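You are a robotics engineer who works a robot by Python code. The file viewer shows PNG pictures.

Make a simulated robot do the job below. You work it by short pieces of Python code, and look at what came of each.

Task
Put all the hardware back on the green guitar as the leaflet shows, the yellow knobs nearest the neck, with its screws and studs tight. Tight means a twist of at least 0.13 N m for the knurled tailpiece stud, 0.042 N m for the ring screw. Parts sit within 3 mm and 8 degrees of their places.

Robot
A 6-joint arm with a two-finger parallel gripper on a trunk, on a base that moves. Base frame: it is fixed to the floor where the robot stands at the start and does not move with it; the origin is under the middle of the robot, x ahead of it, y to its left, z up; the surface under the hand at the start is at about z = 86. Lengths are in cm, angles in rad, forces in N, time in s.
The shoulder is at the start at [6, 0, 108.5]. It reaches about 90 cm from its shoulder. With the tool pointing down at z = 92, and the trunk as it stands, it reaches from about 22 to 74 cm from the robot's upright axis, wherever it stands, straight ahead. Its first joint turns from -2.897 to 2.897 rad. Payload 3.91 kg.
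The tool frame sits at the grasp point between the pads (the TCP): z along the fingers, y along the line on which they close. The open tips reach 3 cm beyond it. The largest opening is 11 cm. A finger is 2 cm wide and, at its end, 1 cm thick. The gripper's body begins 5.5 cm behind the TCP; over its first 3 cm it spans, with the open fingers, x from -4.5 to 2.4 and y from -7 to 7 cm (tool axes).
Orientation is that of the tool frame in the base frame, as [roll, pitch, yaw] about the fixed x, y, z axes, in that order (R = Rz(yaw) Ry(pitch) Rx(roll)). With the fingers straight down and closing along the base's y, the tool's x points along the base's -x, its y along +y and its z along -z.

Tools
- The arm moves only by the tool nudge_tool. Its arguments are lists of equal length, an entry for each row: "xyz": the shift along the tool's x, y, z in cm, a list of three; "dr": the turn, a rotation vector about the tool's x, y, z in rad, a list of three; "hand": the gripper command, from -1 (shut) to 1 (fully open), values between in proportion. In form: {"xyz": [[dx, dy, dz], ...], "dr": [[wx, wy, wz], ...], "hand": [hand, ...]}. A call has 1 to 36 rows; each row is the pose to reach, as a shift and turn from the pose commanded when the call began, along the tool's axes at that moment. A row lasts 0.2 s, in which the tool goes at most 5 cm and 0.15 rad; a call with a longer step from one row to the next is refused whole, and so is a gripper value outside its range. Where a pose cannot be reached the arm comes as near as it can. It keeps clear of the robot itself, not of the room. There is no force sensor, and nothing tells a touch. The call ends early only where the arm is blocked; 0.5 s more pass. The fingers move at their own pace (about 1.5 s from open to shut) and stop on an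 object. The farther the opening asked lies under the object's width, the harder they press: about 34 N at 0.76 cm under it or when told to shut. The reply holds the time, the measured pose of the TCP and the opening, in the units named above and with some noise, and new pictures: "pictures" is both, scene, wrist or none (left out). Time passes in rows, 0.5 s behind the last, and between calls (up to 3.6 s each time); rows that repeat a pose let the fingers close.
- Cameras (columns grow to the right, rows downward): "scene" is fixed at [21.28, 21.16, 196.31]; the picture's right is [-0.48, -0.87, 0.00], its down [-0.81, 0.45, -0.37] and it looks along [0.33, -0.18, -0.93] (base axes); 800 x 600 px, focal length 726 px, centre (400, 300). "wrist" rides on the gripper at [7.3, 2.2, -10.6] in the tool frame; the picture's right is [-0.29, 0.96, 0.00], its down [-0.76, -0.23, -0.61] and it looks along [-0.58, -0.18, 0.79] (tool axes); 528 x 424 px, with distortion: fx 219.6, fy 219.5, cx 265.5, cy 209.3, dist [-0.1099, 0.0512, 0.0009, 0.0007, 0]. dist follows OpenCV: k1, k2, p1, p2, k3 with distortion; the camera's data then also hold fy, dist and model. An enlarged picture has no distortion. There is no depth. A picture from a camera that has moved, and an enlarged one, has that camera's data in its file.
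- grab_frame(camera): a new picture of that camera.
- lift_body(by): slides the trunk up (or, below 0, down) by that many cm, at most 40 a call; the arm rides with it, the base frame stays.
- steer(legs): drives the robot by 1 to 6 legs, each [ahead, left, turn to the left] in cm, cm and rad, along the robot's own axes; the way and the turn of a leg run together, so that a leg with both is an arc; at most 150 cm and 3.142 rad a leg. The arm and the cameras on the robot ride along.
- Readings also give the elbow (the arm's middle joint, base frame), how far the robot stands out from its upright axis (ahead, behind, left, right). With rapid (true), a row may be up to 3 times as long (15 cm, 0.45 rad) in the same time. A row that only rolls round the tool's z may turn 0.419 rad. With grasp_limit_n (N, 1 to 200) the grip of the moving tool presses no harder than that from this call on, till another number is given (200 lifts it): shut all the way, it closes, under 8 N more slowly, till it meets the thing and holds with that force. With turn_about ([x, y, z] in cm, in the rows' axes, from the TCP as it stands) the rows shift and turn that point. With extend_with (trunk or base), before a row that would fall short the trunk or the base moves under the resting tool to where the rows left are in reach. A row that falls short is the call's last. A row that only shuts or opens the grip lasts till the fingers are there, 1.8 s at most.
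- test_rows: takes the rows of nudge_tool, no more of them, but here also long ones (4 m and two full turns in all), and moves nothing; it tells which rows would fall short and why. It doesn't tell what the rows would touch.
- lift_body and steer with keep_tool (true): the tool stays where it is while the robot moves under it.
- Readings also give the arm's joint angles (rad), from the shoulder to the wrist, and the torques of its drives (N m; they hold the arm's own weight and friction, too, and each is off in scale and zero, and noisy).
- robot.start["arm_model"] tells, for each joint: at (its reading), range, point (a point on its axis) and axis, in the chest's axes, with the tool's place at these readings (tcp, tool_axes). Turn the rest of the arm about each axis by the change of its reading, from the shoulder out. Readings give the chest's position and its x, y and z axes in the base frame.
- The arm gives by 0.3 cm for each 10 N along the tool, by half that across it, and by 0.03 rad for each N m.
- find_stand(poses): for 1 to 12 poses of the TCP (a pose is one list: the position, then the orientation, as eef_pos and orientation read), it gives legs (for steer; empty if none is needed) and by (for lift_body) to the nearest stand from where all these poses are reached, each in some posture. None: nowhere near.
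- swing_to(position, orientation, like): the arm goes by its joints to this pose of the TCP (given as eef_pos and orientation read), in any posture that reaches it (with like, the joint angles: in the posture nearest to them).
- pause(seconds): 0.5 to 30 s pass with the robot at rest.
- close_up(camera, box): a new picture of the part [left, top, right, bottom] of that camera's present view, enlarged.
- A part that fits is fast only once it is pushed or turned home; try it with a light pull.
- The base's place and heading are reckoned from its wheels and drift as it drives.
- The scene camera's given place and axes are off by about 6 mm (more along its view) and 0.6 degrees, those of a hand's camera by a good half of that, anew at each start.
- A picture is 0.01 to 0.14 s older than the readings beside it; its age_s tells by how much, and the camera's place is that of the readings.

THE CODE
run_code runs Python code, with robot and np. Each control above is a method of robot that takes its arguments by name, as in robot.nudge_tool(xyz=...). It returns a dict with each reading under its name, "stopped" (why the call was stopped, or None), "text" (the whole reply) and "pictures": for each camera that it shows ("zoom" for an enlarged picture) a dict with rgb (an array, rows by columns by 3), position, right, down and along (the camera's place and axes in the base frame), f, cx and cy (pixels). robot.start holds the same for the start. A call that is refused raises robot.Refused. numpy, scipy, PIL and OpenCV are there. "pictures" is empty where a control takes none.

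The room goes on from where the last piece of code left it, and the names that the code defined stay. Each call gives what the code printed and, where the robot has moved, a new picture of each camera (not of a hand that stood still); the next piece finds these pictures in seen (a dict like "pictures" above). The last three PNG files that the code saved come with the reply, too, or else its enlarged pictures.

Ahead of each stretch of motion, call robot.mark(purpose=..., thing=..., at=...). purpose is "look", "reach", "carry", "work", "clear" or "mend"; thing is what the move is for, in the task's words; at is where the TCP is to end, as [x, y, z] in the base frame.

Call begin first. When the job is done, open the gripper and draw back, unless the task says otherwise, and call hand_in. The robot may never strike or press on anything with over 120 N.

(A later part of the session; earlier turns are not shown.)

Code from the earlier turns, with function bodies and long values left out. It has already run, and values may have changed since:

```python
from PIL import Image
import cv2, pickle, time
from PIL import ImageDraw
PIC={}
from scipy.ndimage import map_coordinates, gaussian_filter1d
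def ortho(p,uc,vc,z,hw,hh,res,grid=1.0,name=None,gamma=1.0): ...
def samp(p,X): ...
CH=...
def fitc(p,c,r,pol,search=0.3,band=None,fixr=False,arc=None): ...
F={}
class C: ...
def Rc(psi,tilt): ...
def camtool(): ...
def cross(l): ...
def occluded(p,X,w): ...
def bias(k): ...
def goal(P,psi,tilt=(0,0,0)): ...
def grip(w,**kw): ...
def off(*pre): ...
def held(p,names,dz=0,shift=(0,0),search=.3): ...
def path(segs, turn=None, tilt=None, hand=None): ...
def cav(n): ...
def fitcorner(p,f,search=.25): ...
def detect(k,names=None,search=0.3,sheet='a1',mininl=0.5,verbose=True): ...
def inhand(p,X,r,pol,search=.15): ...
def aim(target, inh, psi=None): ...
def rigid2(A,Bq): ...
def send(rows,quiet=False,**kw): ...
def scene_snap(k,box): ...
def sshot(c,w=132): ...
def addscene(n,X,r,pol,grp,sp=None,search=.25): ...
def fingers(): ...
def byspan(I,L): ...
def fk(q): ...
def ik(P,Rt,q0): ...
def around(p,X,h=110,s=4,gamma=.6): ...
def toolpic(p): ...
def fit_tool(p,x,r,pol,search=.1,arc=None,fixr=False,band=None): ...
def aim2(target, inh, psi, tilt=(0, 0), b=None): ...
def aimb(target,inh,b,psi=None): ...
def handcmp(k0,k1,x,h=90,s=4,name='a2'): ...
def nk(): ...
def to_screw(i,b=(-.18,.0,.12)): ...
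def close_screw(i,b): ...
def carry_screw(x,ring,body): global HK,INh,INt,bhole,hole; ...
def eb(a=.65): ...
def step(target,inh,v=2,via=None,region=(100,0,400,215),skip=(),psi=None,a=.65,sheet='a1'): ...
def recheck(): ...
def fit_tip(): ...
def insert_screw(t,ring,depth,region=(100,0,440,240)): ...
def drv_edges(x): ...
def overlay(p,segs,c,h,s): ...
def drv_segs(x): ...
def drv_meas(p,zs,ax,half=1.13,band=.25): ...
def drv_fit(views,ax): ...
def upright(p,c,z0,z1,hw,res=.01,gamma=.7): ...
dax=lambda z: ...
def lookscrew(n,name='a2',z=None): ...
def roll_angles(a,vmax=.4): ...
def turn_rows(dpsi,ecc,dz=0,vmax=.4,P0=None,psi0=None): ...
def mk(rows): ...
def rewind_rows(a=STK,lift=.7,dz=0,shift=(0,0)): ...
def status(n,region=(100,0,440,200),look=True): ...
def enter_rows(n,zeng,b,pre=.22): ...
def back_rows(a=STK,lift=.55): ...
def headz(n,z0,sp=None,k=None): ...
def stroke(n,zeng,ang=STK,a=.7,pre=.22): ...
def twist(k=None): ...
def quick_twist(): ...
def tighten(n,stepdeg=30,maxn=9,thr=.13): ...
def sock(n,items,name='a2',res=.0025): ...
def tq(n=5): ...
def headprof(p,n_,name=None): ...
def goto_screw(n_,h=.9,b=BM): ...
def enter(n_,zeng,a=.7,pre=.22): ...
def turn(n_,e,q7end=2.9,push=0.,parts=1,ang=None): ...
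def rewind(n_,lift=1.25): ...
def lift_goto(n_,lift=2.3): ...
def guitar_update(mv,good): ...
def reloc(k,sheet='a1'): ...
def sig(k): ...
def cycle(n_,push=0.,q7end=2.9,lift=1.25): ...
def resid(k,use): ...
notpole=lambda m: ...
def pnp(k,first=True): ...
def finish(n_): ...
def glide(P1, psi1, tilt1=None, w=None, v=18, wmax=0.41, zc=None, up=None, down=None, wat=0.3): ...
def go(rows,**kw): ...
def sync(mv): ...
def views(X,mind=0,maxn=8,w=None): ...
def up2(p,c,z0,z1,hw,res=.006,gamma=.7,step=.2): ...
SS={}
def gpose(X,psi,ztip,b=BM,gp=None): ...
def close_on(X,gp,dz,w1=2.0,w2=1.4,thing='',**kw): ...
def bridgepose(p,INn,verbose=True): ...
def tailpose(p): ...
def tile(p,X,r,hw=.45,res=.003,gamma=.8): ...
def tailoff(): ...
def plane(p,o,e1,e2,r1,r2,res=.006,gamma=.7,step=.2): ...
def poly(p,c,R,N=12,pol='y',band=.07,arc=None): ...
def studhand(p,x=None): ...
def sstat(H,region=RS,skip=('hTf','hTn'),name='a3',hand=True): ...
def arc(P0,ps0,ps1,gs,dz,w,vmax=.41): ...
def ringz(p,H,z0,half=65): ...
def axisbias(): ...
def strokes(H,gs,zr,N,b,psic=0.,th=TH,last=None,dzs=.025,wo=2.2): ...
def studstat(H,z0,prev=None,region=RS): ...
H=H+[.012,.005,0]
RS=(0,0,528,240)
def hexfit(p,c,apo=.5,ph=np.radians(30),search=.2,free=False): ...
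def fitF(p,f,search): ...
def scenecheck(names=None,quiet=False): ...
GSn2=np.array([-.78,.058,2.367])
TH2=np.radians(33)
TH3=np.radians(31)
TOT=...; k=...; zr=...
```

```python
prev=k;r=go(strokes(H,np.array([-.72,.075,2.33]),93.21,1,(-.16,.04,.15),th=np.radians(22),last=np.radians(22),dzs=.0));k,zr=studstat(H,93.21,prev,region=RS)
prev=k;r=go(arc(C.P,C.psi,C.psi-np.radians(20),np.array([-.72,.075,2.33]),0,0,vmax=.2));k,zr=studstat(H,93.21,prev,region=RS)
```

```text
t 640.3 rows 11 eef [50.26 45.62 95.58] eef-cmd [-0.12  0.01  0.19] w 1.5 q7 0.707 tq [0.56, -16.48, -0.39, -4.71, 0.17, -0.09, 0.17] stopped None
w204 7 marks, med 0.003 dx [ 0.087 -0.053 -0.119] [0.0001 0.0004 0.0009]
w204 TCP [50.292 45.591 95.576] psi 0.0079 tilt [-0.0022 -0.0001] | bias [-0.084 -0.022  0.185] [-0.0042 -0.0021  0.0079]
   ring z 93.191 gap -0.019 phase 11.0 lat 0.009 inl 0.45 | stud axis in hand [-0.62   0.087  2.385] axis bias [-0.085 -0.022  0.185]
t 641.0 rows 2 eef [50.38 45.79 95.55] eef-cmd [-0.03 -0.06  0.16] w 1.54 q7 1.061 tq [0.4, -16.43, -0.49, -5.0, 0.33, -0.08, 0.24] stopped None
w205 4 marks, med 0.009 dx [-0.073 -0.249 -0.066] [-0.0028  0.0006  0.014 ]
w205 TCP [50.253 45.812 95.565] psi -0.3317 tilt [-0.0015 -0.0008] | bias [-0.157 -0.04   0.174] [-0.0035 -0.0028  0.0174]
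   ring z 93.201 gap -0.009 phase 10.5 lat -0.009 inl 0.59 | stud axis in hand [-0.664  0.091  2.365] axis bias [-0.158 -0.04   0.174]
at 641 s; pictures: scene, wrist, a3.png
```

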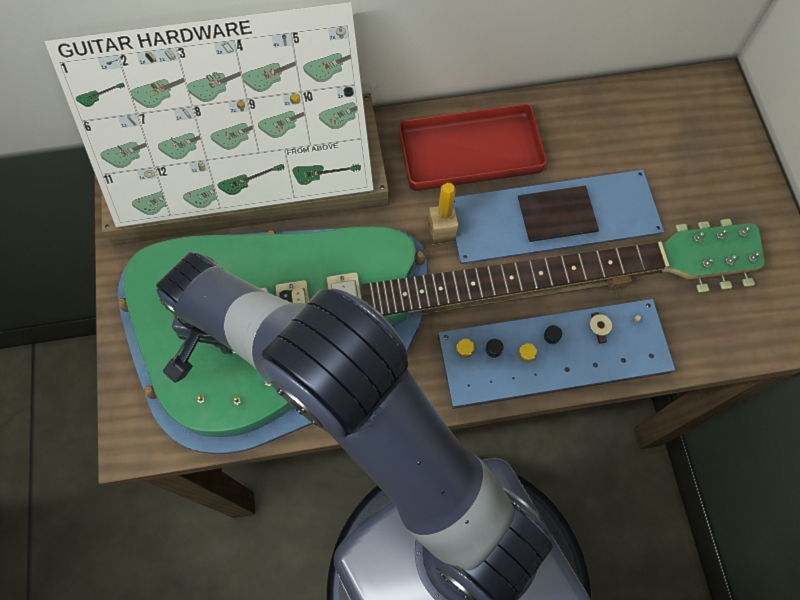

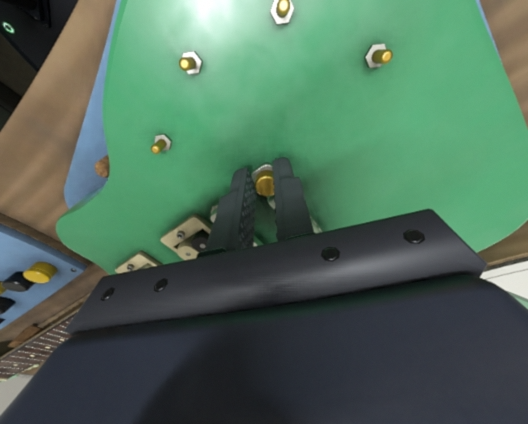

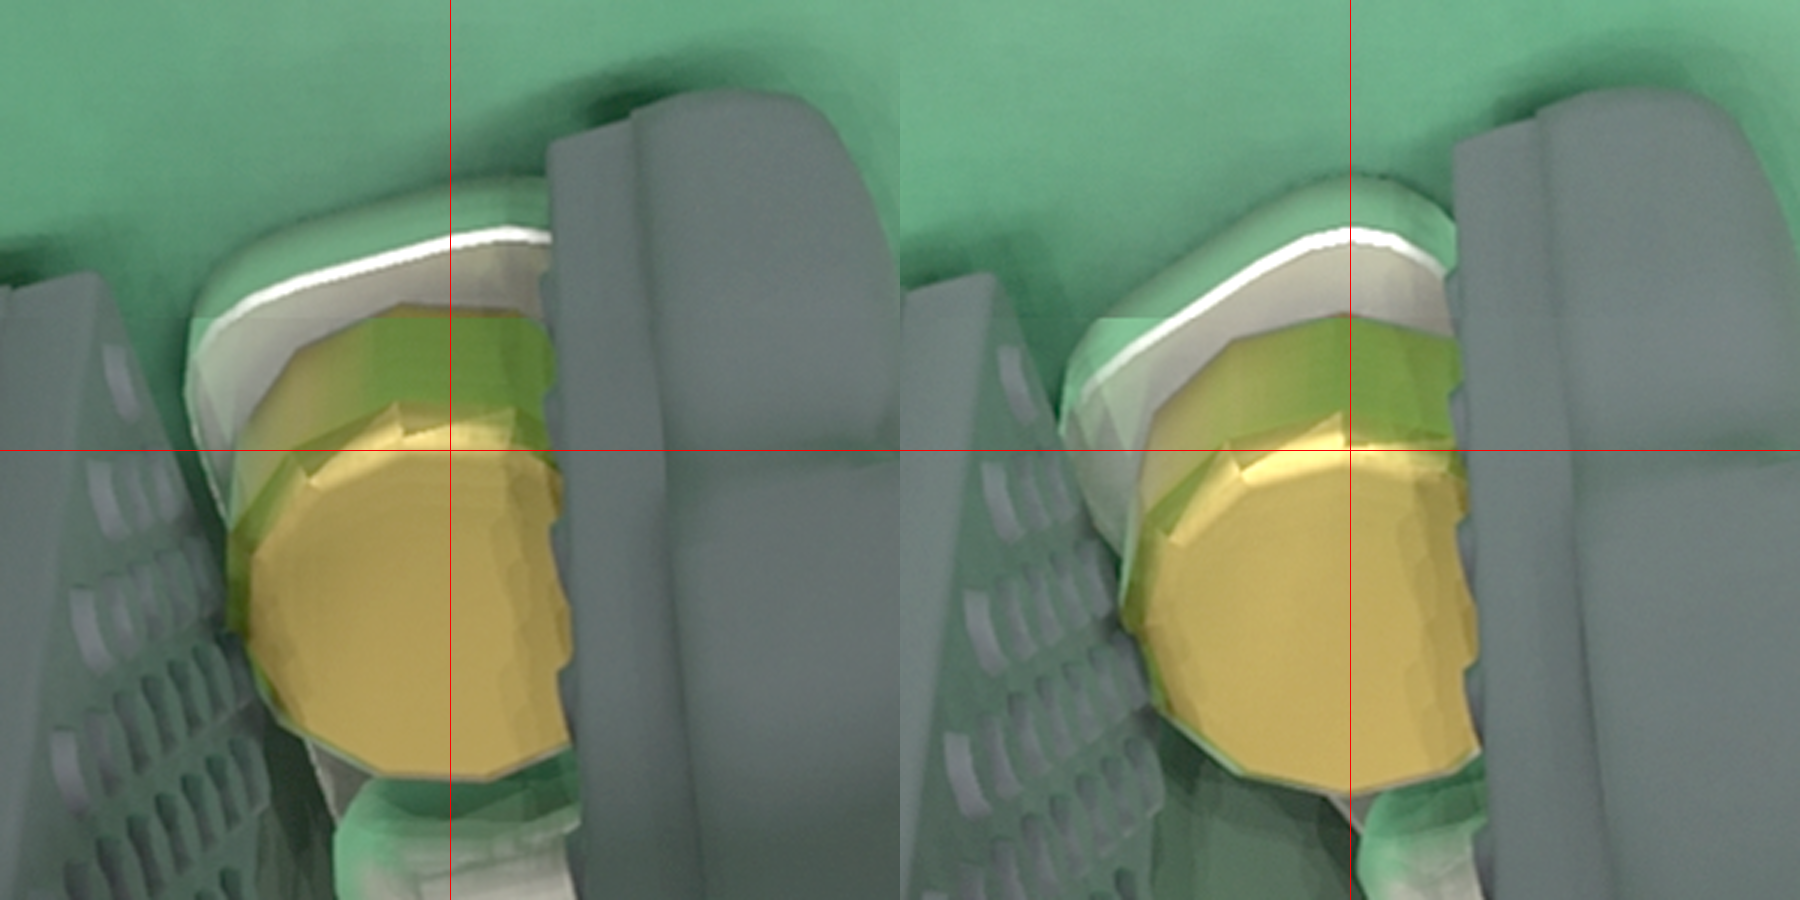

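```python
r=robot.grab_frame(camera='scene');im=r['pictures']['scene']['rgb'];Image.fromarray(im).resize((1600,1200),Image.BICUBIC).save('a1.png')
for n,X in dict(Y1=F['Y1']['X'],Y2=F['Y2']['X'],K1=np.array([45.4,7,89.75]),K2=np.array([46,-2.4,89.75]),wa=F['washer']['X'],tip=np.array([46.5,-16.3,89.9]),sw=np.array([63.95,54.05,93.5]),pot0=F['pot0']['X'],pot3=F['pot3']['X']).items(): print(n,views(X)[:14])
```

```text
Y1 [(31.1, 39, -127, 'w117'), (31.1, 39, -127, 'w120'), (31.2, 39, -127, 'w111'), (31.2, 39, -127, 'w114'), (31.4, 39, -126, 'w106'), (31.4, 49, 144, 'w2'), (31.8, 38, -127, 'w119'), (32.0, 37, -127, 'w110'), (32.0, 38, -127, 'w116'), (32.1, 38, -127, 'w113'), (32.2, 37, -127, 'w105'), (32.8, 43, -121, 'w122'), (33.1, 42, -121, 'w109'), (33.2, 42, -121, 'w108')]
Y2 [(16.7, 40, 19, 'w144'), (16.9, 41, 18, 'w143'), (18.0, 45, 38, 'w152'), (18.2, 45, 39, 'w151'), (18.2, 46, -42, 'w33'), (18.3, 46, -41, 'w34'), (20.2, 51, -50, 'w25'), (20.2, 51, -50, 'w26'), (35.9, 21, 70, 'w1'), (45.1, 42, 60, 'w0b')]
K1 [(30.1, 46, 155, 'w2'), (38.0, 28, 70, 'w1'), (40.7, 50, -113, 'w54'), (48.6, 46, 62, 'w0b')]
K2 [(35.0, 17, 49, 'w1')]
wa [(30.5, 64, -63, 'w26'), (34.6, 12, -1, 'w1'), (40.7, 33, 38, 'w0a')]
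tip [(34.6, 16, -41, 'w1'), (38.6, 30, 23, 'w0a')]
sw [(15.5, 36, 18, 'w182'), (15.5, 36, 18, 'w184'), (15.5, 36, 19, 'w183'), (15.6, 36, 19, 'w178'), (15.7, 36, 19, 'w179'), (15.7, 36, 19, 'w180'), (15.7, 36, 19, 'w181'), (15.8, 36, 18, 'w177'), (15.9, 38, 20, 'w187'), (16.0, 36, 19, 'w176'), (17.2, 44, 26, 'w186'), (20.3, 52, 42, 'w148'), (20.3, 52, 42, 'w149'), (20.3, 52, 42, 'w150')]
pot0 [(13.7, 7, -94, 'w156'), (14.3, 6, -94, 'w155'), (14.7, 10, 83, 'w44'), (14.8, 7, -53, 'w192'), (15.0, 28, -119, 'w169'), (15.1, 6, -95, 'w154'), (15.1, 10, 84, 'w43'), (15.2, 24, -79, 'w204'), (15.5, 6, -50, 'w191'), (15.6, 27, -119, 'w165'), (15.7, 6, -94, 'w153'), (15.7, 10, 83, 'w42'), (15.8, 6, -51, 'w190'), (16.2, 32, -89, 'w205')]
pot3 [(14.5, 15, 54, 'w196'), (14.5, 17, 52, 'w199'), (14.5, 17, 52, 'w200'), (14.5, 17, 52, 'w202'), (14.6, 17, 55, 'w197'), (14.6, 18, 52, 'w201'), (14.6, 18, 52, 'w203'), (14.7, 14, 53, 'w193'), (14.7, 15, 54, 'w194'), (14.7, 15, 54, 'w195'), (14.7, 16, 53, 'w198'), (15.0, 23, 52, 'w205'), (16.2, 32, 56, 'w204'), (18.2, 41, 74, 'w156')]
at 641 s; pictures: a1.png
```

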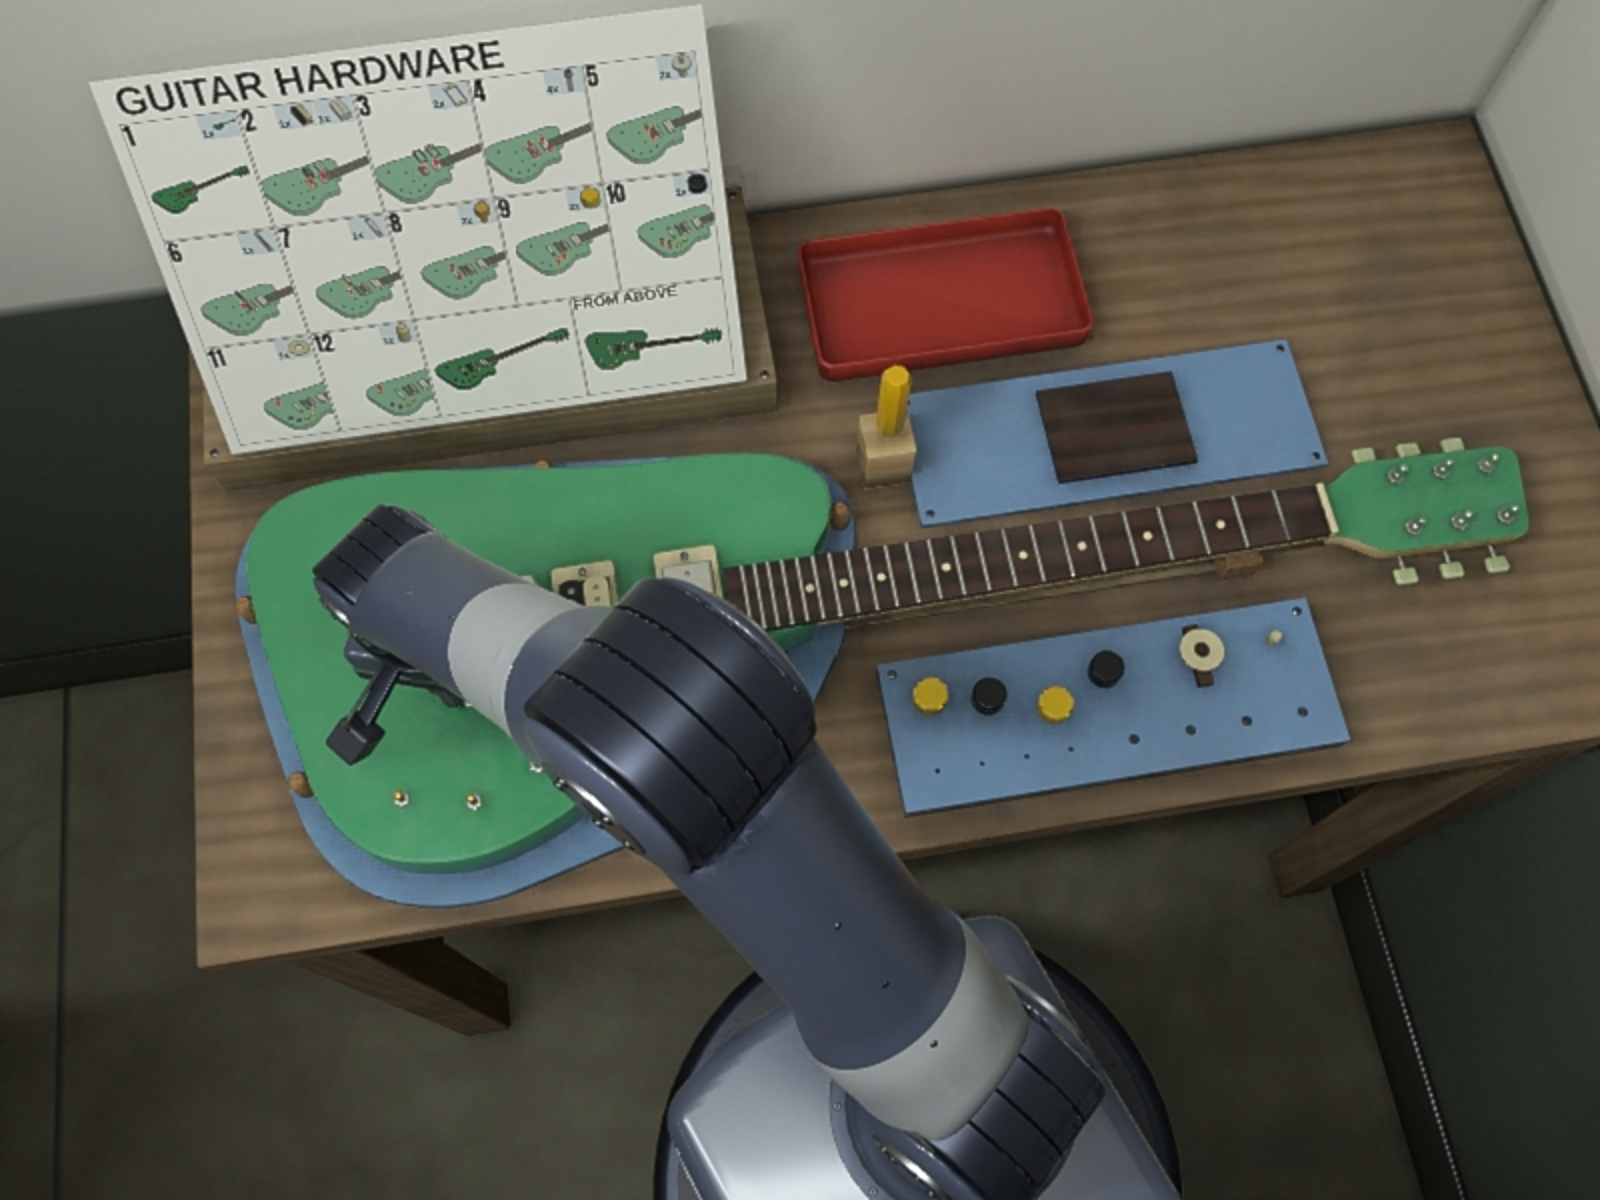

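```python
def cz(box,size=None):
    im=robot.close_up(camera='scene',box=box)['pictures']['zoom']['rgb'];return im
a=cz([250,85,370,175]);b=cz([100,160,220,250]);c=cz([205,140,325,230]);d=cz([275,130,375,205])
print(a.shape,b.shape,c.shape,d.shape)
rs=lambda x:cv2.resize(x,(800,600),interpolation=cv2.INTER_CUBIC)
Image.fromarray(np.vstack([np.hstack([rs(a),rs(b)]),np.hstack([rs(c),rs(d)])])).save('a1.png')
a=cz([445,300,577,399]);b=cz([540,285,672,384])
Image.fromarray(np.hstack([rs(a),rs(b)])).save('a2.png')
Image.fromarray(np.hstack([cv2.resize(PIC[k]['rgb'],None,fx=900/PIC[k]['rgb'].shape[0],fy=900/PIC[k]['rgb'].shape[0]) for k in ('w143','w151')])).save('a3.png')
```

```text
(600, 800, 3) (600, 800, 3) (600, 800, 3) (600, 800, 3)
at 641 s; pictures: a1.png, a2.png
```

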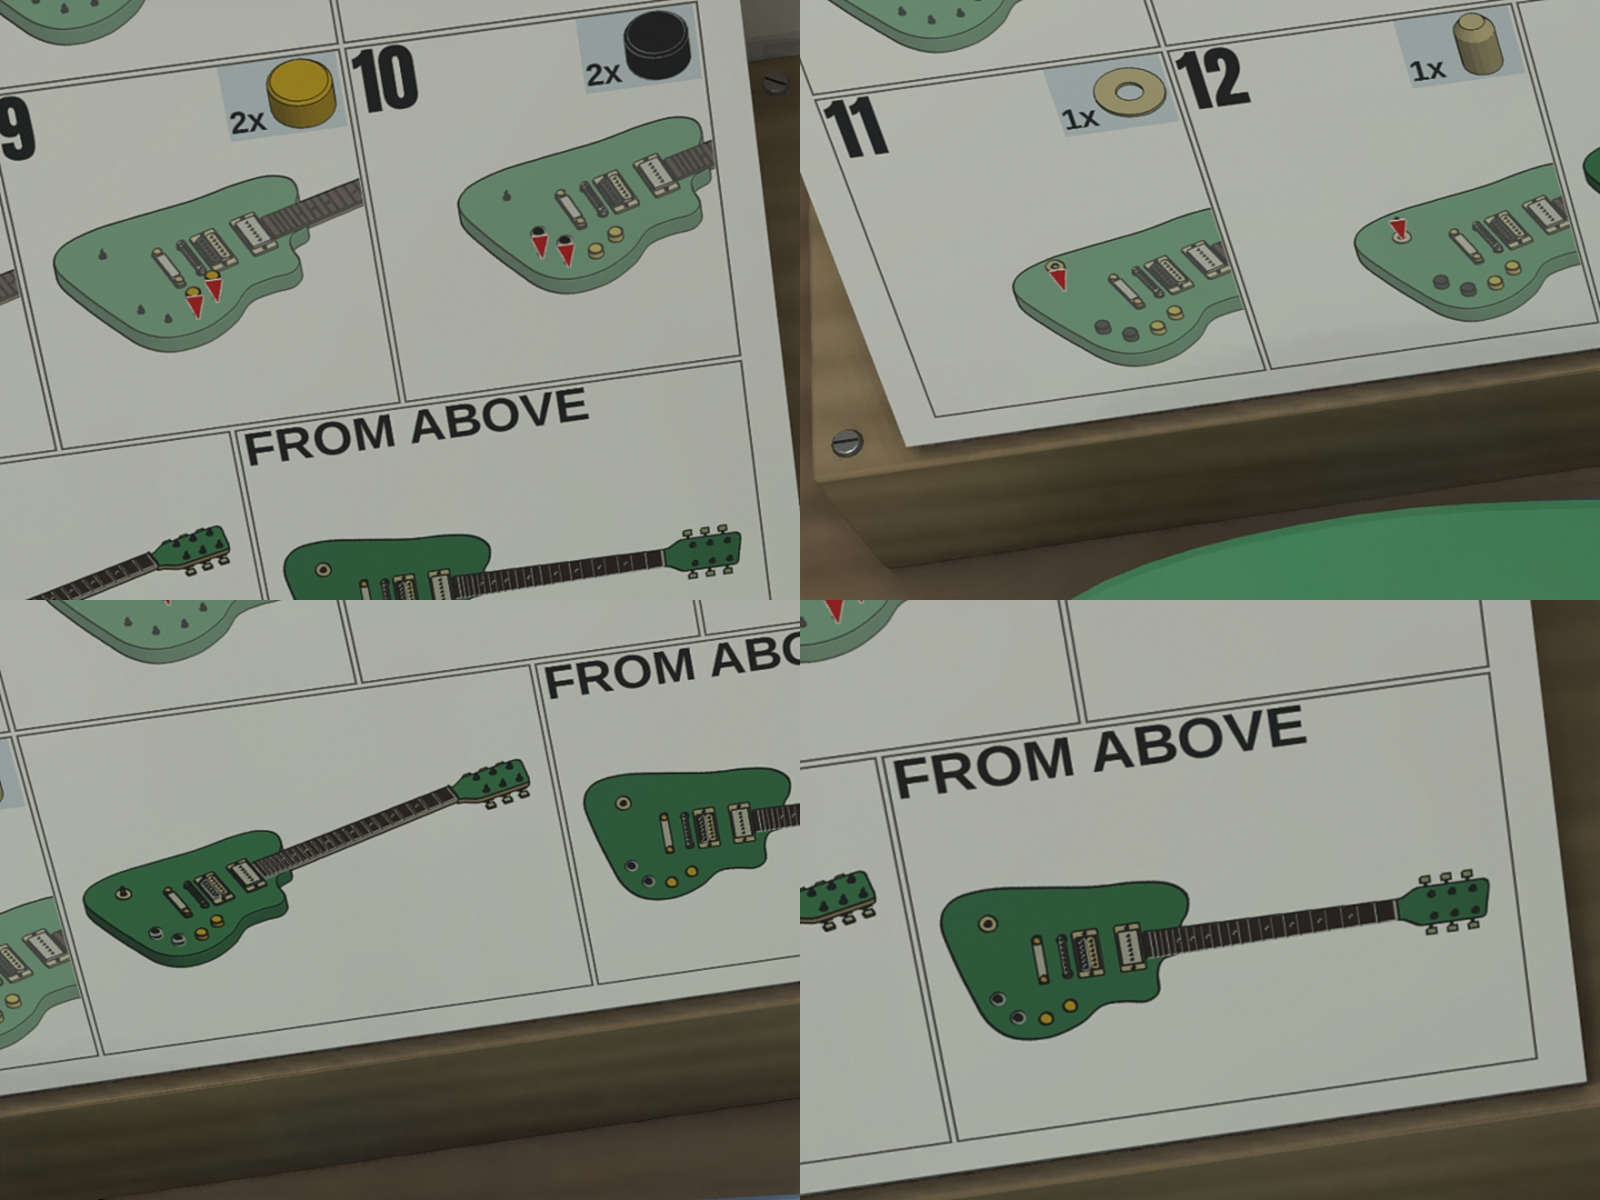

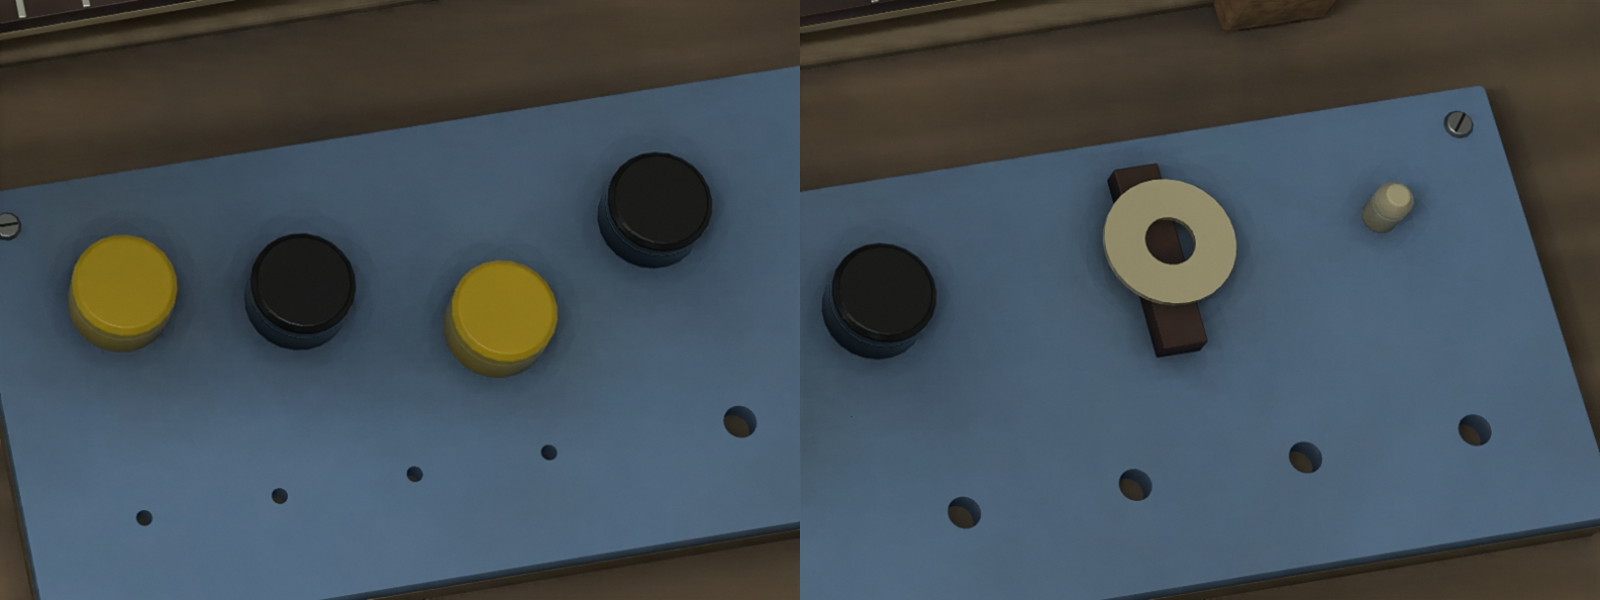

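```python
print(CH)
for n,X,pol in (('Y1',F['Y1']['X'],'y'),('Y2',F['Y2']['X'],'y'),('K1',np.array([45.4,7,89.752]),'d'),('K2',np.array([46,-2.4,89.752]),'d')):
    sp=sshot(X);SS[n]=sp
    q=fitc(sp,X,1.34,pol,.4,arc=(-110,70));print(n,q)
tl=[tile(SS[n],X,[1.34],hw=2,res=.01) for n,X in (('Y1',F['Y1']['X']),('Y2',F['Y2']['X']),('K1',np.array([45.4,7,89.752])),('K2',np.array([46,-2.4,89.752])))]
Image.fromarray(np.hstack(tl)).save('a1.png')
Image.fromarray(np.vstack([np.hstack([up2(PIC[k],F['Y2']['X'],87.2,91.2,2.,res=.007) for k in ks]) for ks in (('w144','w151'),('w33','w25'))])).save('a2.png')
print(PIC['s0']['position'])
```

```text
{'l': array([0.33, 0.34, 0.33]), 'd': array([-0.33, -0.34, -0.33]), 'y': array([ 0.5,  0.5, -1. ]), 'r': array([ 1.,  0., -1.]), 'ng': array([ 1., -1.,  0.]), 'dg': array([ 0., -1.,  0.]), 'bg': array([ 0., -1.,  1.])}
Y1 {'c': array([46.06698828, 11.58349468, 89.75248468]), 'r': np.float64(1.3369247214124038), 'inl': 1.0, 'con': 41.90997547654526}
Y2 {'c': array([43.83583274,  2.20296784, 89.75248468]), 'r': np.float64(1.3403953356080194), 'inl': 1.0, 'con': 42.90547514591295}
K1 {'c': array([45.38087643,  7.08601414, 89.752     ]), 'r': np.float64(1.3346824481355468), 'inl': 1.0, 'con': 29.615294706409102}
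K2 {'c': array([46.06212043, -2.3898571 , 89.752     ]), 'r': np.float64(1.3351585412439269), 'inl': 1.0, 'con': 30.82763945883097}
[ 13.85918567  27.33152318 196.41462828]
at 641 s; pictures: a1.png, a2.png
```

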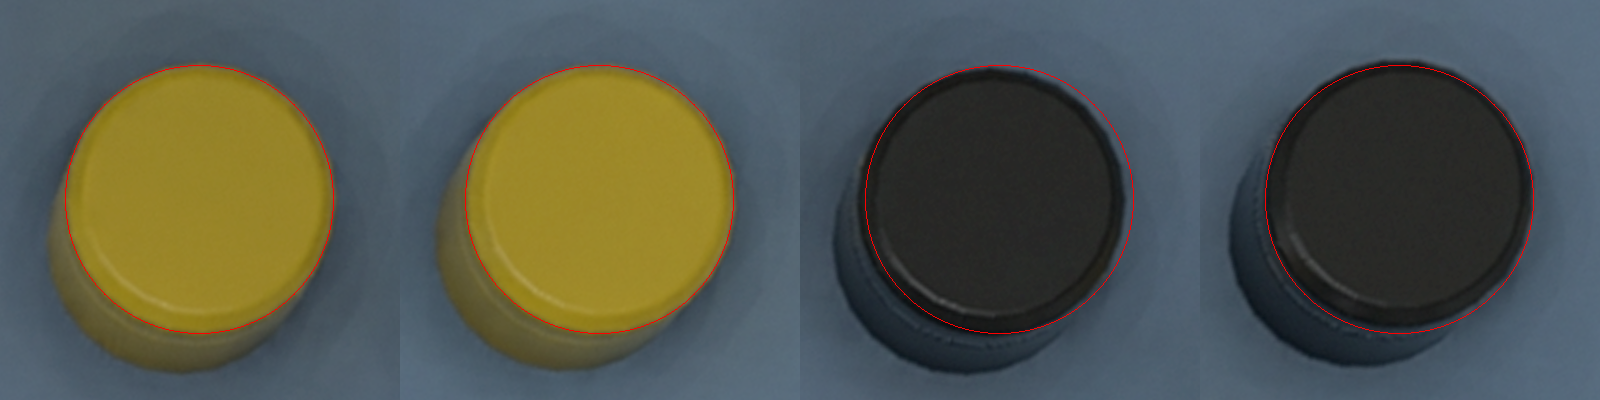

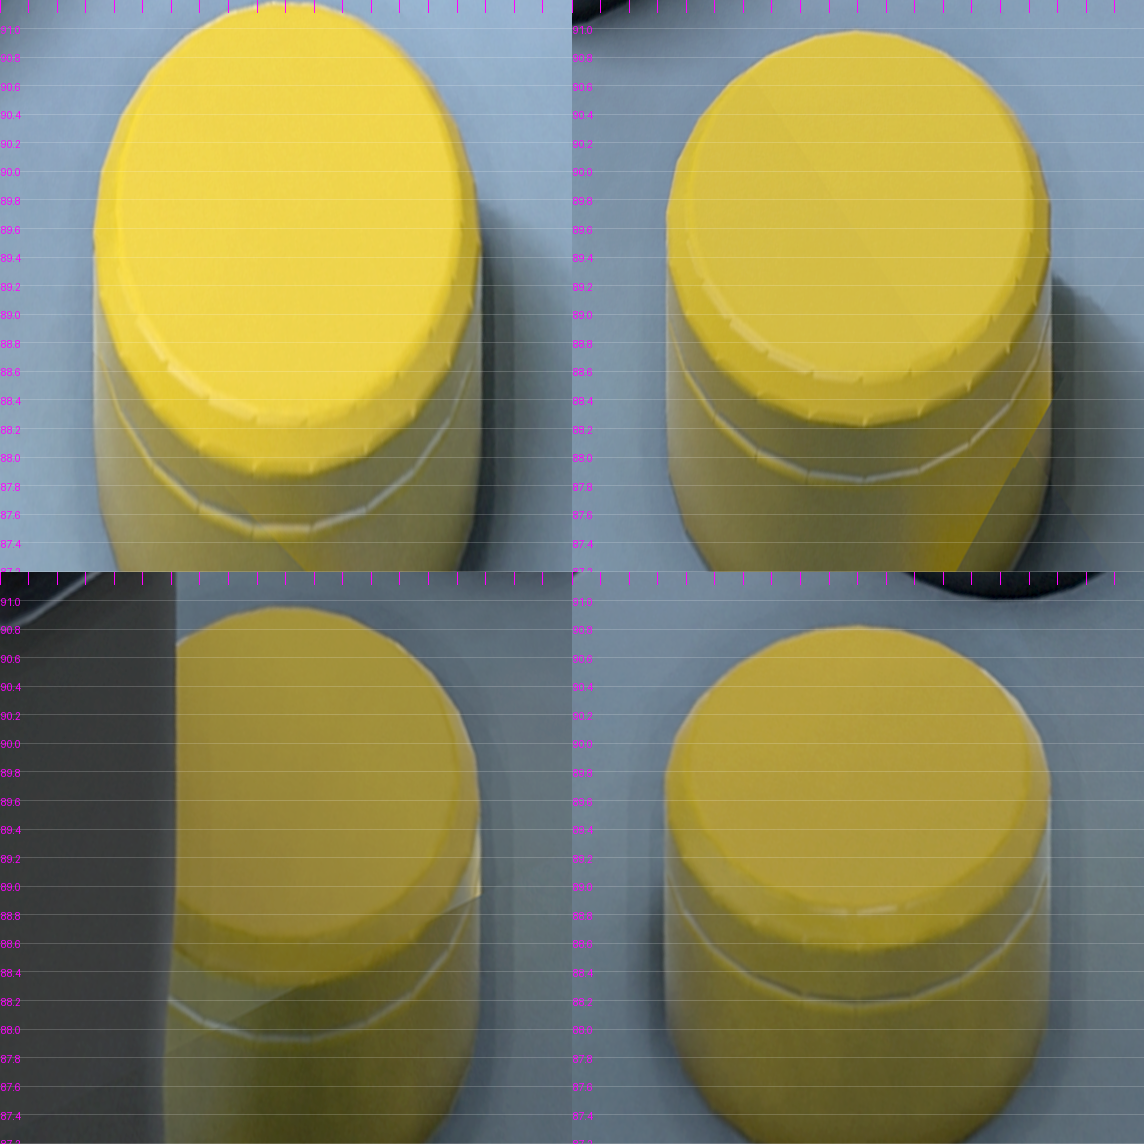

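```python
def rings(p,X,specs,hw=2.,res=.006,gamma=.7):
    im=Image.fromarray(ortho(p,X[0],X[1],X[2],hw,hw,res,grid=0,gamma=gamma));d=ImageDraw.Draw(im);th=np.linspace(0,2*np.pi,72,endpoint=False)
    for (c,r,z) in specs:
        P=np.stack([c[0]+r*np.cos(th),c[1]+r*np.sin(th),th*0+z],1);o=p['position'];Q=o+(P-o)*((X[2]-o[2])/(z-o[2]))
        for q in Q:
            x=(X[1]+hw-q[1])/res-.5;y=(X[0]+hw-q[0])/res-.5;d.ellipse([x-1,y-1,x+1,y+1],fill=(255,0,0))
    return np.array(im)
Y=F['Y2']['X']
sp=[(Y,1.35,88.284),(Y,1.35,89.384),(Y,1.35,89.734),(Y,1.2,89.884)]
Image.fromarray(np.hstack([rings(PIC[k],np.array([Y[0],Y[1],89.1]),sp,hw=2.3,res=.007) for k in ('w144','w151','w25')])).save('a1.png')
Xs=np.array([63.95,54.05,92.5])
Image.fromarray(np.hstack([up2(PIC[k],Xs,91,94.6,1.2,res=.005) for k in ('w182','w187','w186','w148')])).save('a2.png')
Image.fromarray(np.hstack([up2(PIC[k],F['pot3']['X'],91,94.6,1.2,res=.005) for k in ('w204','w156')]+[up2(PIC[k],F['pot0']['X'],91,94.6,1.2,res=.005) for k in ('w205','w169')])).save('a3.png')
```

```text
at 641 s; pictures: a1.png, a2.png, a3.png
```

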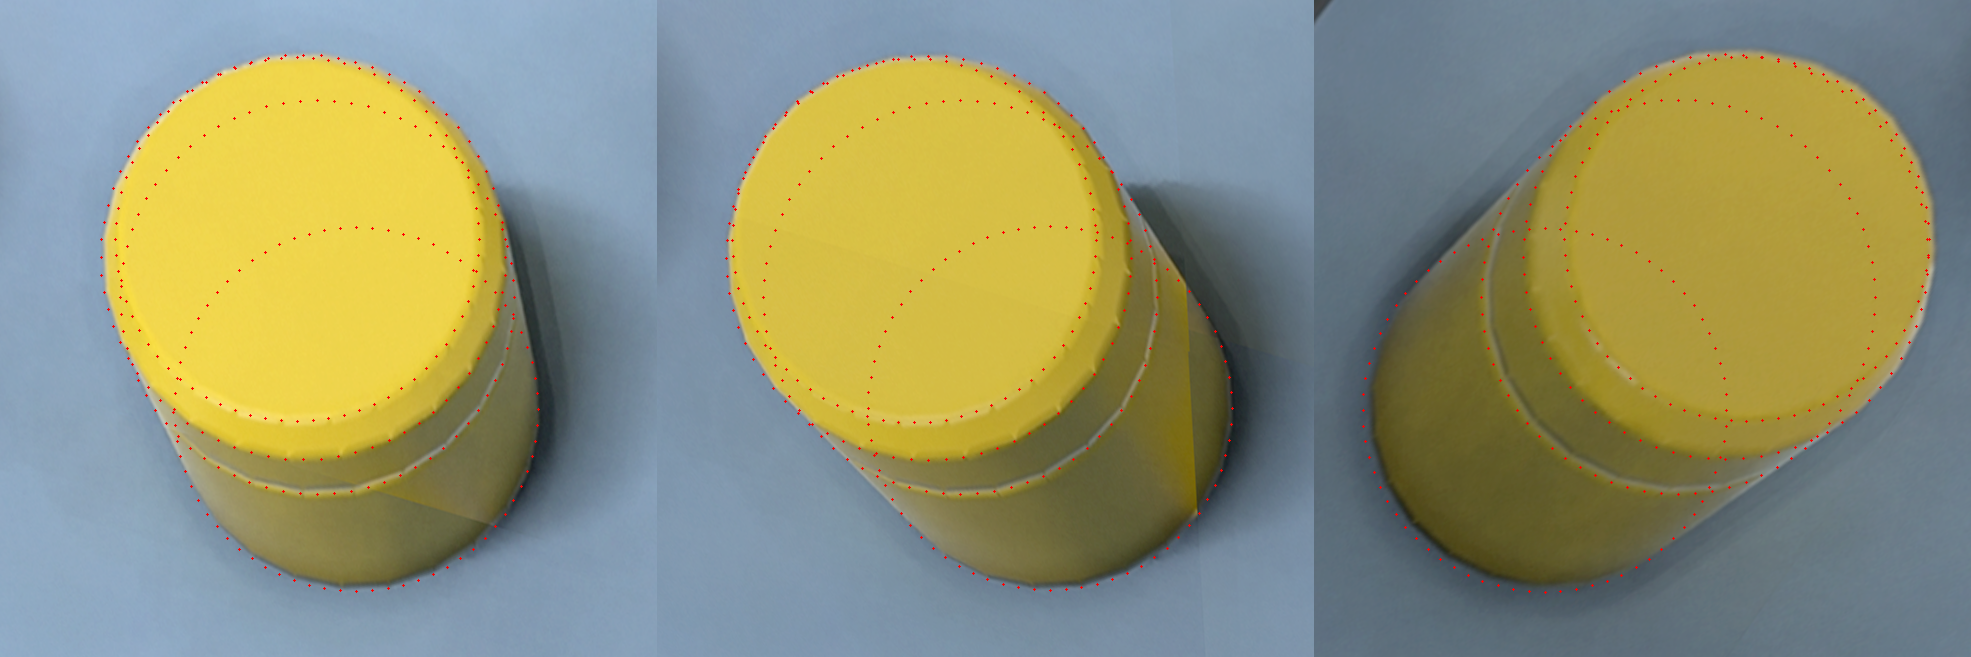

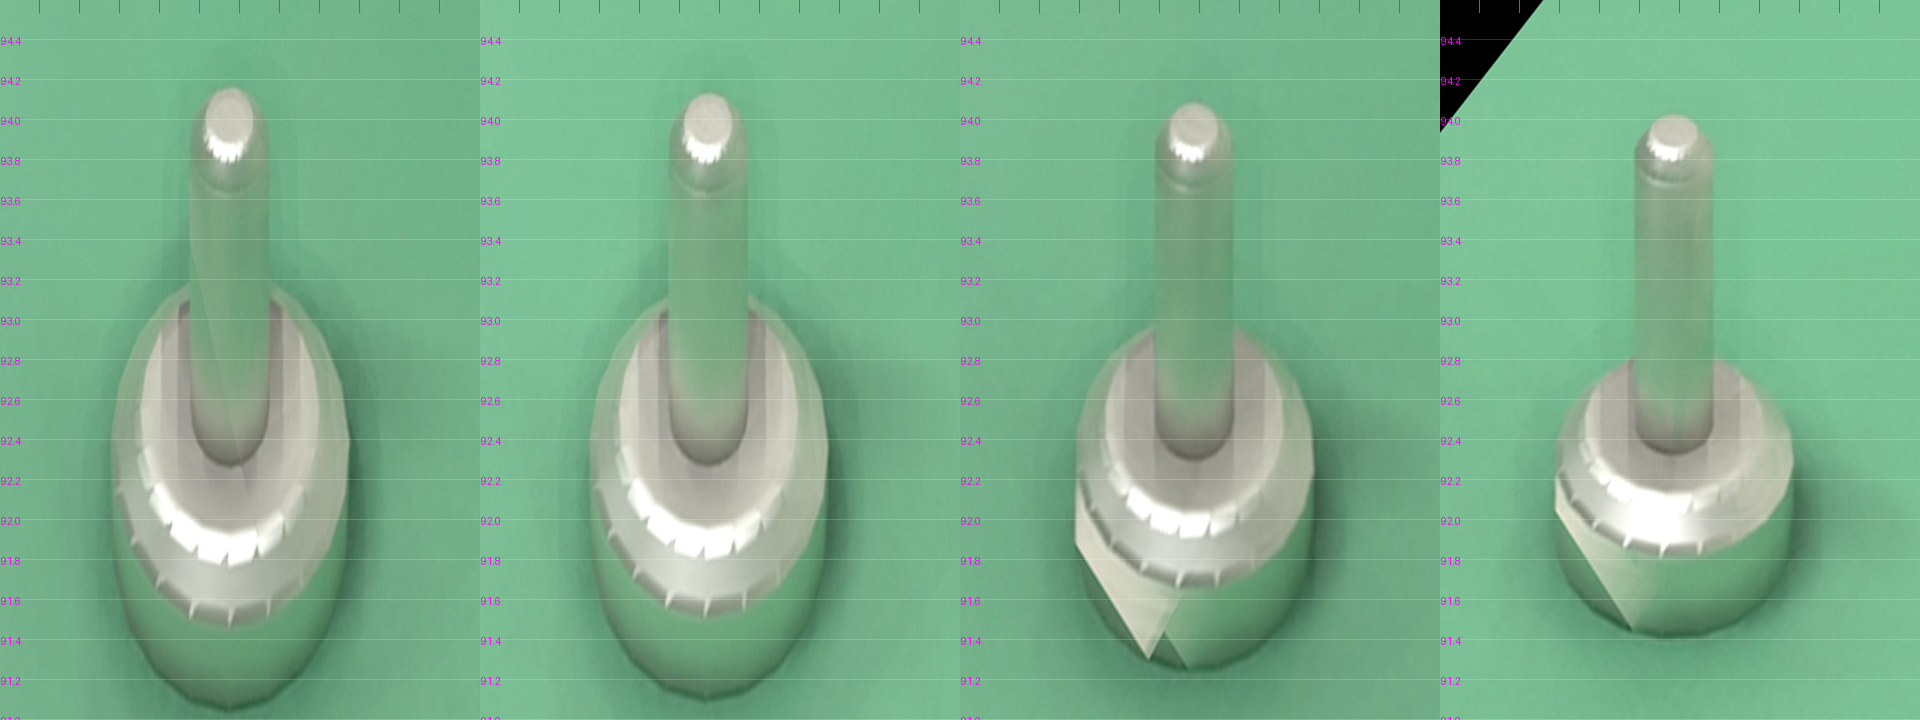

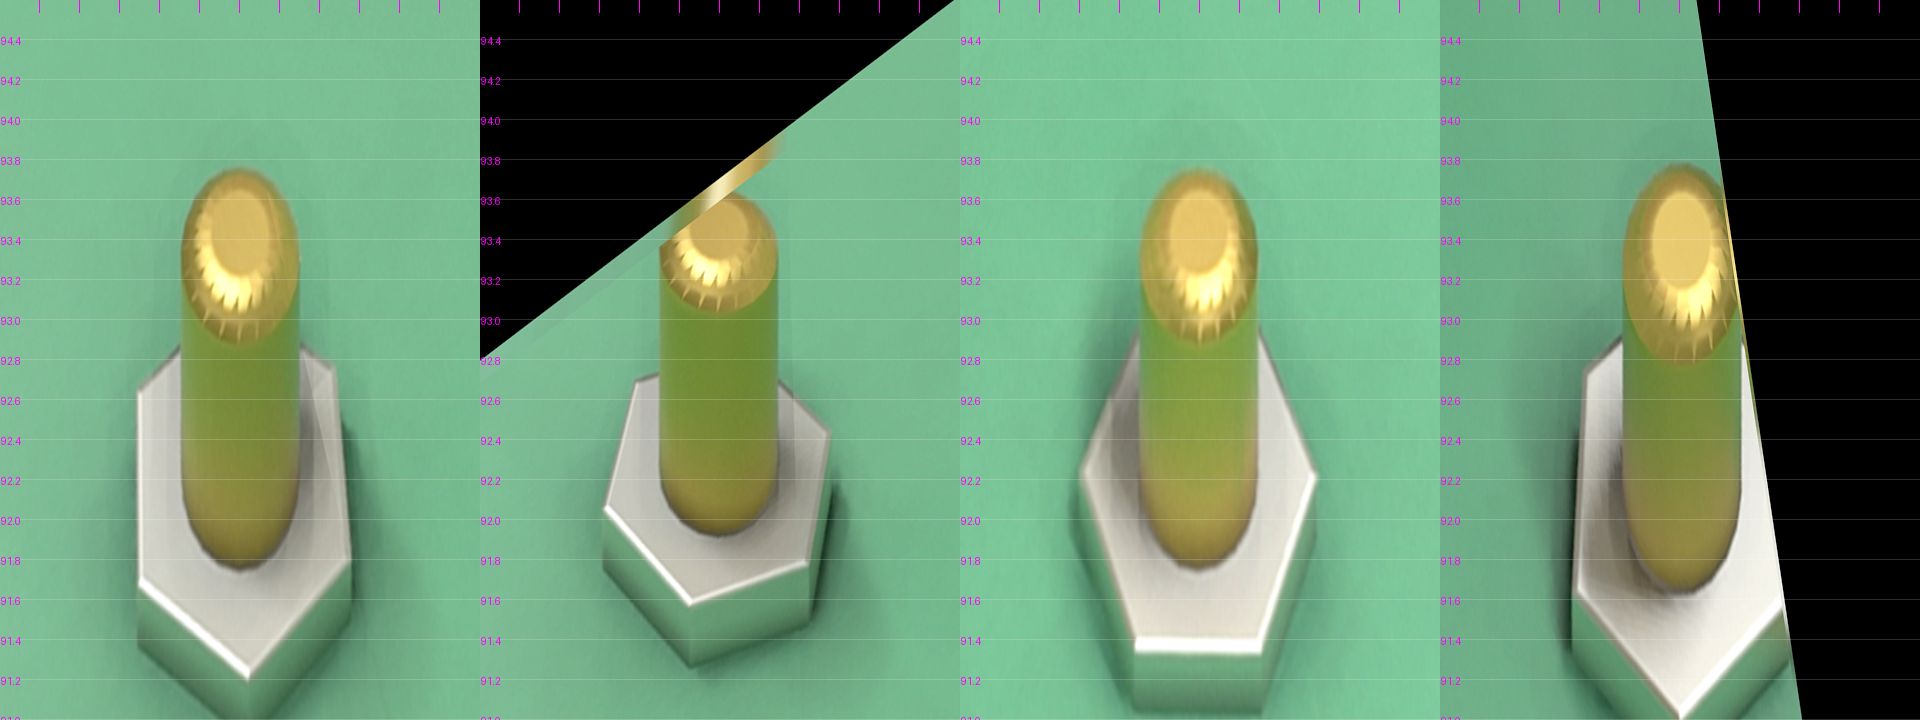

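```python
def upfit(p,c,z0,z1,r,band=.08,w=None):
    # lateral offset of a vertical cylinder's axis, from its two silhouette edges
    d=np.array(c)-p['position'];d[2]=0;d/=np.linalg.norm(d);nn=np.array([d[1],-d[0],0]);out=[]
    for sg in(-1,1):
        s=sg*r+np.linspace(-band,band,65);zz=np.linspace(z0,z1,30)
        X=np.array([c[0],c[1],0])+s[None,:,None]*nn+zz[:,None,None]*np.array([0,0,1.])
        a=samp(p,X).mean(0);g=gaussian_filter1d(a,2.,axis=0,order=1,mode='nearest');g=np.linalg.norm(g,axis=1) if w is None else -sg*(g@w)
        j=g[2:-2].argmax()+2;dj=.5*(g[j-1]-g[j+1])/min(g[j-1]-2*g[j]+g[j+1],-1e-9);out.append(s[0]+(j+np.clip(dj,-1,1))*(s[1]-s[0]))
    return nn,np.mean(out),(out[1]-out[0])/2
A=[];y=[];rays=[]
for _,_,az,k in views(np.array([63.95,54.05,93.5])):
    p=PIC[k];c=np.array([63.98,54.12,93.93])
    nn,o,r=upfit(p,c,93.3,93.75,.2,band=.12)
    q=fitc(p,c,.125,'r',.15)
    print(k,az,'off %.3f r %.3f'%(o,r),q and (q['c'].round(3),round(q['r'],3),round(q['inl'],2)))
    if abs(r-.2)<.02: A.append(nn[:2]);y.append(nn[:2]@c[:2]+o)
x=np.linalg.lstsq(np.array(A),np.array(y),rcond=None)[0];print(x,(np.array(A)@x-y).round(3))
```

```text
w182 18 off 0.004 r 0.201 (array([63.992, 54.117, 93.93 ]), np.float64(0.121), 0.76)
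w184 18 off 0.047 r 0.142 (array([63.943, 54.118, 93.93 ]), np.float64(0.117), 0.86)
w183 19 off -0.003 r 0.201 (array([63.978, 54.119, 93.93 ]), np.float64(0.116), 0.8)
w178 19 off 0.043 r 0.141 (array([63.978, 54.134, 93.93 ]), np.float64(0.118), 0.79)
w179 19 off 0.038 r 0.200 (array([64.006, 54.085, 93.93 ]), np.float64(0.114), 0.8)
w180 19 off 0.034 r 0.200 (array([64.002, 54.088, 93.93 ]), np.float64(0.118), 0.76)
w181 19 off 0.009 r 0.201 (array([63.996, 54.112, 93.93 ]), np.float64(0.115), 0.87)
w177 18 off 0.041 r 0.154 (array([63.92 , 54.105, 93.93 ]), np.float64(0.122), 0.62)
w187 20 off -0.003 r 0.199 (array([63.984, 54.122, 93.93 ]), np.float64(0.117), 0.81)
w176 19 off 0.019 r 0.201 (array([64.024, 54.106, 93.93 ]), np.float64(0.117), 0.74)
w186 26 off 0.021 r 0.198 (array([63.975, 54.094, 93.93 ]), np.float64(0.117), 0.73)
w148 42 off 0.000 r 0.199 (array([63.94 , 54.081, 93.93 ]), np.float64(0.116), 0.69)
w149 42 off 0.003 r 0.199 (array([63.929, 54.069, 93.93 ]), np.float64(0.118), 0.69)
w150 42 off 0.002 r 0.199 (array([63.955, 54.093, 93.93 ]), np.float64(0.115), 0.68)
w147 42 off 0.002 r 0.198 (array([63.929, 54.071, 93.93 ]), np.float64(0.118), 0.74)
w146 42 off 0.003 r 0.199 (array([63.941, 54.081, 93.93 ]), np.float64(0.111), 0.64)
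w145 43 off 0.000 r 0.198 (array([63.947, 54.096, 93.93 ]), np.float64(0.115), 0.74)
w193 7 off 0.043 r 0.197 (array([64.   , 54.078, 93.93 ]), np.float64(0.122), 0.73)
w196 7 off 0.027 r 0.198 (array([63.913, 54.084, 93.93 ]), np.float64(0.123), 0.64)
w194 7 off 0.027 r 0.198 (array([63.944, 54.087, 93.93 ]), np.float64(0.12), 0.73)
w195 7 off 0.019 r 0.198 (array([63.922, 54.095, 93.93 ]), np.float64(0.12), 0.73)
w27 53 off -0.091 r 0.199 (array([63.958, 54.244, 93.93 ]), np.float64(0.117), 0.69)
w78 65 off -0.076 r 0.194 (array([63.959, 54.228, 93.93 ]), np.float64(0.111), 0.68)
[63.90512145 54.07496417] [ 0.015  0.021 -0.02  -0.016  0.009  0.019 -0.001 -0.013 -0.018 -0.02  -0.019 -0.019 -0.019 -0.018 -0.008  0.009  0.008  0.016  0.058  0.027]
at 641 s; pictures: none, as the robot has not moved
```

```python
SW=np.array([63.96,54.10,93.93])
def vis(P,psi,w,extra={},knob=None):
    Rt=Rc(psi,[0,0,0]);Rct,tct=camtool();out=[]
    items={n:f['X'] for n,f in F.items() if f['on']};items.update(extra)
    for n,X in items.items():
        x=Rt.T@(X-P);c=Rct.T@(x-tct)
        if c[2]<3 or np.linalg.norm(c)>28: continue
        a=c[:2]/c[2];r2=a@a;a=a*(1-.1099*r2+.0512*r2*r2);q=a*219.6+[265.5,209.3]
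        if not(15<q[0]<513 and 15<q[1]<409): continue
        s=np.linspace(0,1,200)[:,None];g=tct+s*(x-tct)
        body=(g[:,2]<-5.3)&(np.abs(g[:,0])<2.5)&(np.abs(g[:,1])<6)
        fing=(g[:,2]<2.9)&(np.abs(g[:,0])<1.3)&(np.abs(g[:,1])<w/2+np.where(g[:,2]>1.2,1.4,2.))
        if not(body|fing).any(): out.append(n)
    return out
ex=dict(stN=np.array([50.9,45.67,93.3]),stF=np.array([59.09,45.7,93.3]),sw=SW)
for i in range(4):
    for psi in(-1.2,-.9,-.6,-.35,0,.4):
        X=F['pot%d'%i]['X'];o=vis(np.array([X[0],X[1],96.8]),psi,2.7,ex)
        print(i,psi,len(o),[n for n in o if n[:2] not in('nq','yk','yc')])
KN={'Y1':np.array([46.065,11.585]),'K1':np.array([45.38,7.086]),'Y2':np.array([43.838,2.202]),'K2':np.array([46.062,-2.39])}
def clear(X,psi,w,others):
    R=Rc(psi,[0,0,0])[:2,:2];m=9
    for O in others:
        x=R.T@(O-X);dx=max(abs(x[0])-.96,0);dy=max(abs(x[1])-(w/2+.05+1.13),w/2-abs(x[1]),0);m=min(m,np.hypot(dx,dy)-1.35)
    return round(m,2)
for psi in(-1.2,-.9,-.6,-.35,0,.4): print(psi,[(n,clear(KN[n],psi,3.4,[KN[m] for m in KN if m!=n])) for n in KN],[vis(np.array([*KN[n],91.5]),psi,2.7) for n in('Y1',)])
```

```text
0 -1.2 3 ['pot1', 'stN', 'stF']
0 -0.9 3 ['pot1', 'stN', 'stF']
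0 -0.6 4 ['pot1', 'pot2', 'pot3', 'stN']
0 -0.35 4 ['pot1', 'pot2', 'pot3', 'stN']
0 0 3 ['pot1', 'pot2', 'pot3']
0 0.4 7 ['fbn', 'pot1', 'pot2']
1 -1.2 4 ['pot2', 'pot3', 'stN', 'stF']
1 -0.9 2 ['pot2', 'pot3']
1 -0.6 2 ['pot2', 'pot3']
1 -0.35 2 ['pot2', 'pot3']
1 0 2 ['pot2', 'pot3']
1 0.4 3 ['pot0', 'pot2']
2 -1.2 1 ['pot3']
2 -0.9 1 ['pot3']
2 -0.6 1 ['pot3']
2 -0.35 2 ['pot0', 'pot3']
2 0 2 ['pot0', 'pot1']
2 0.4 8 ['pot0', 'pot1']
3 -1.2 1 ['sw']
3 -0.9 2 ['pot1', 'pot2']
3 -0.6 3 ['pot0', 'pot1', 'pot2']
3 -0.35 3 ['pot0', 'pot1', 'pot2']
3 0 6 ['pot0', 'pot1', 'pot2', 'stN']
3 0.4 15 ['pot0', 'pot1', 'pot2', 'stN']
-1.2 [('Y1', np.float64(1.64)), ('K1', np.float64(1.64)), ('Y2', np.float64(1.7)), ('K2', np.float64(2.97))] [['nmsL', 'dot1', 'dot2', 'mh0', 'mh1']]
-0.9 [('Y1', np.float64(0.84)), ('K1', np.float64(0.84)), ('Y2', np.float64(0.99)), ('K2', np.float64(2.71))] [['nmsL', 'dot1', 'mh0', 'mh1', 'mh2', 'mh3']]
-0.6 [('Y1', np.float64(0.24)), ('K1', np.float64(0.24)), ('Y2', np.float64(0.74)), ('K2', np.float64(2.12))] [['dot0', 'mh0', 'mh1', 'mh2', 'mh3', 'ph0']]
-0.35 [('Y1', np.float64(0.23)), ('K1', np.float64(0.23)), ('Y2', np.float64(0.89)), ('K2', np.float64(1.44))] [['Y2', 'mh0', 'mh1', 'mh2', 'mh3', 'ph0', 'ph1']]
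0 [('Y1', np.float64(0.27)), ('K1', np.float64(0.27)), ('Y2', np.float64(0.74)), ('K2', np.float64(0.78))] [['Y2', 'mh0', 'mh1', 'mh2', 'mh3', 'ph0']]
0.4 [('Y1', np.float64(0.39)), ('K1', np.float64(0.39)), ('Y2', np.float64(0.87)), ('K2', np.float64(0.87))] [['Y2', 'mh0', 'mh1', 'mh2', 'mh3']]
at 641 s; pictures: none, as the robot has not moved
```

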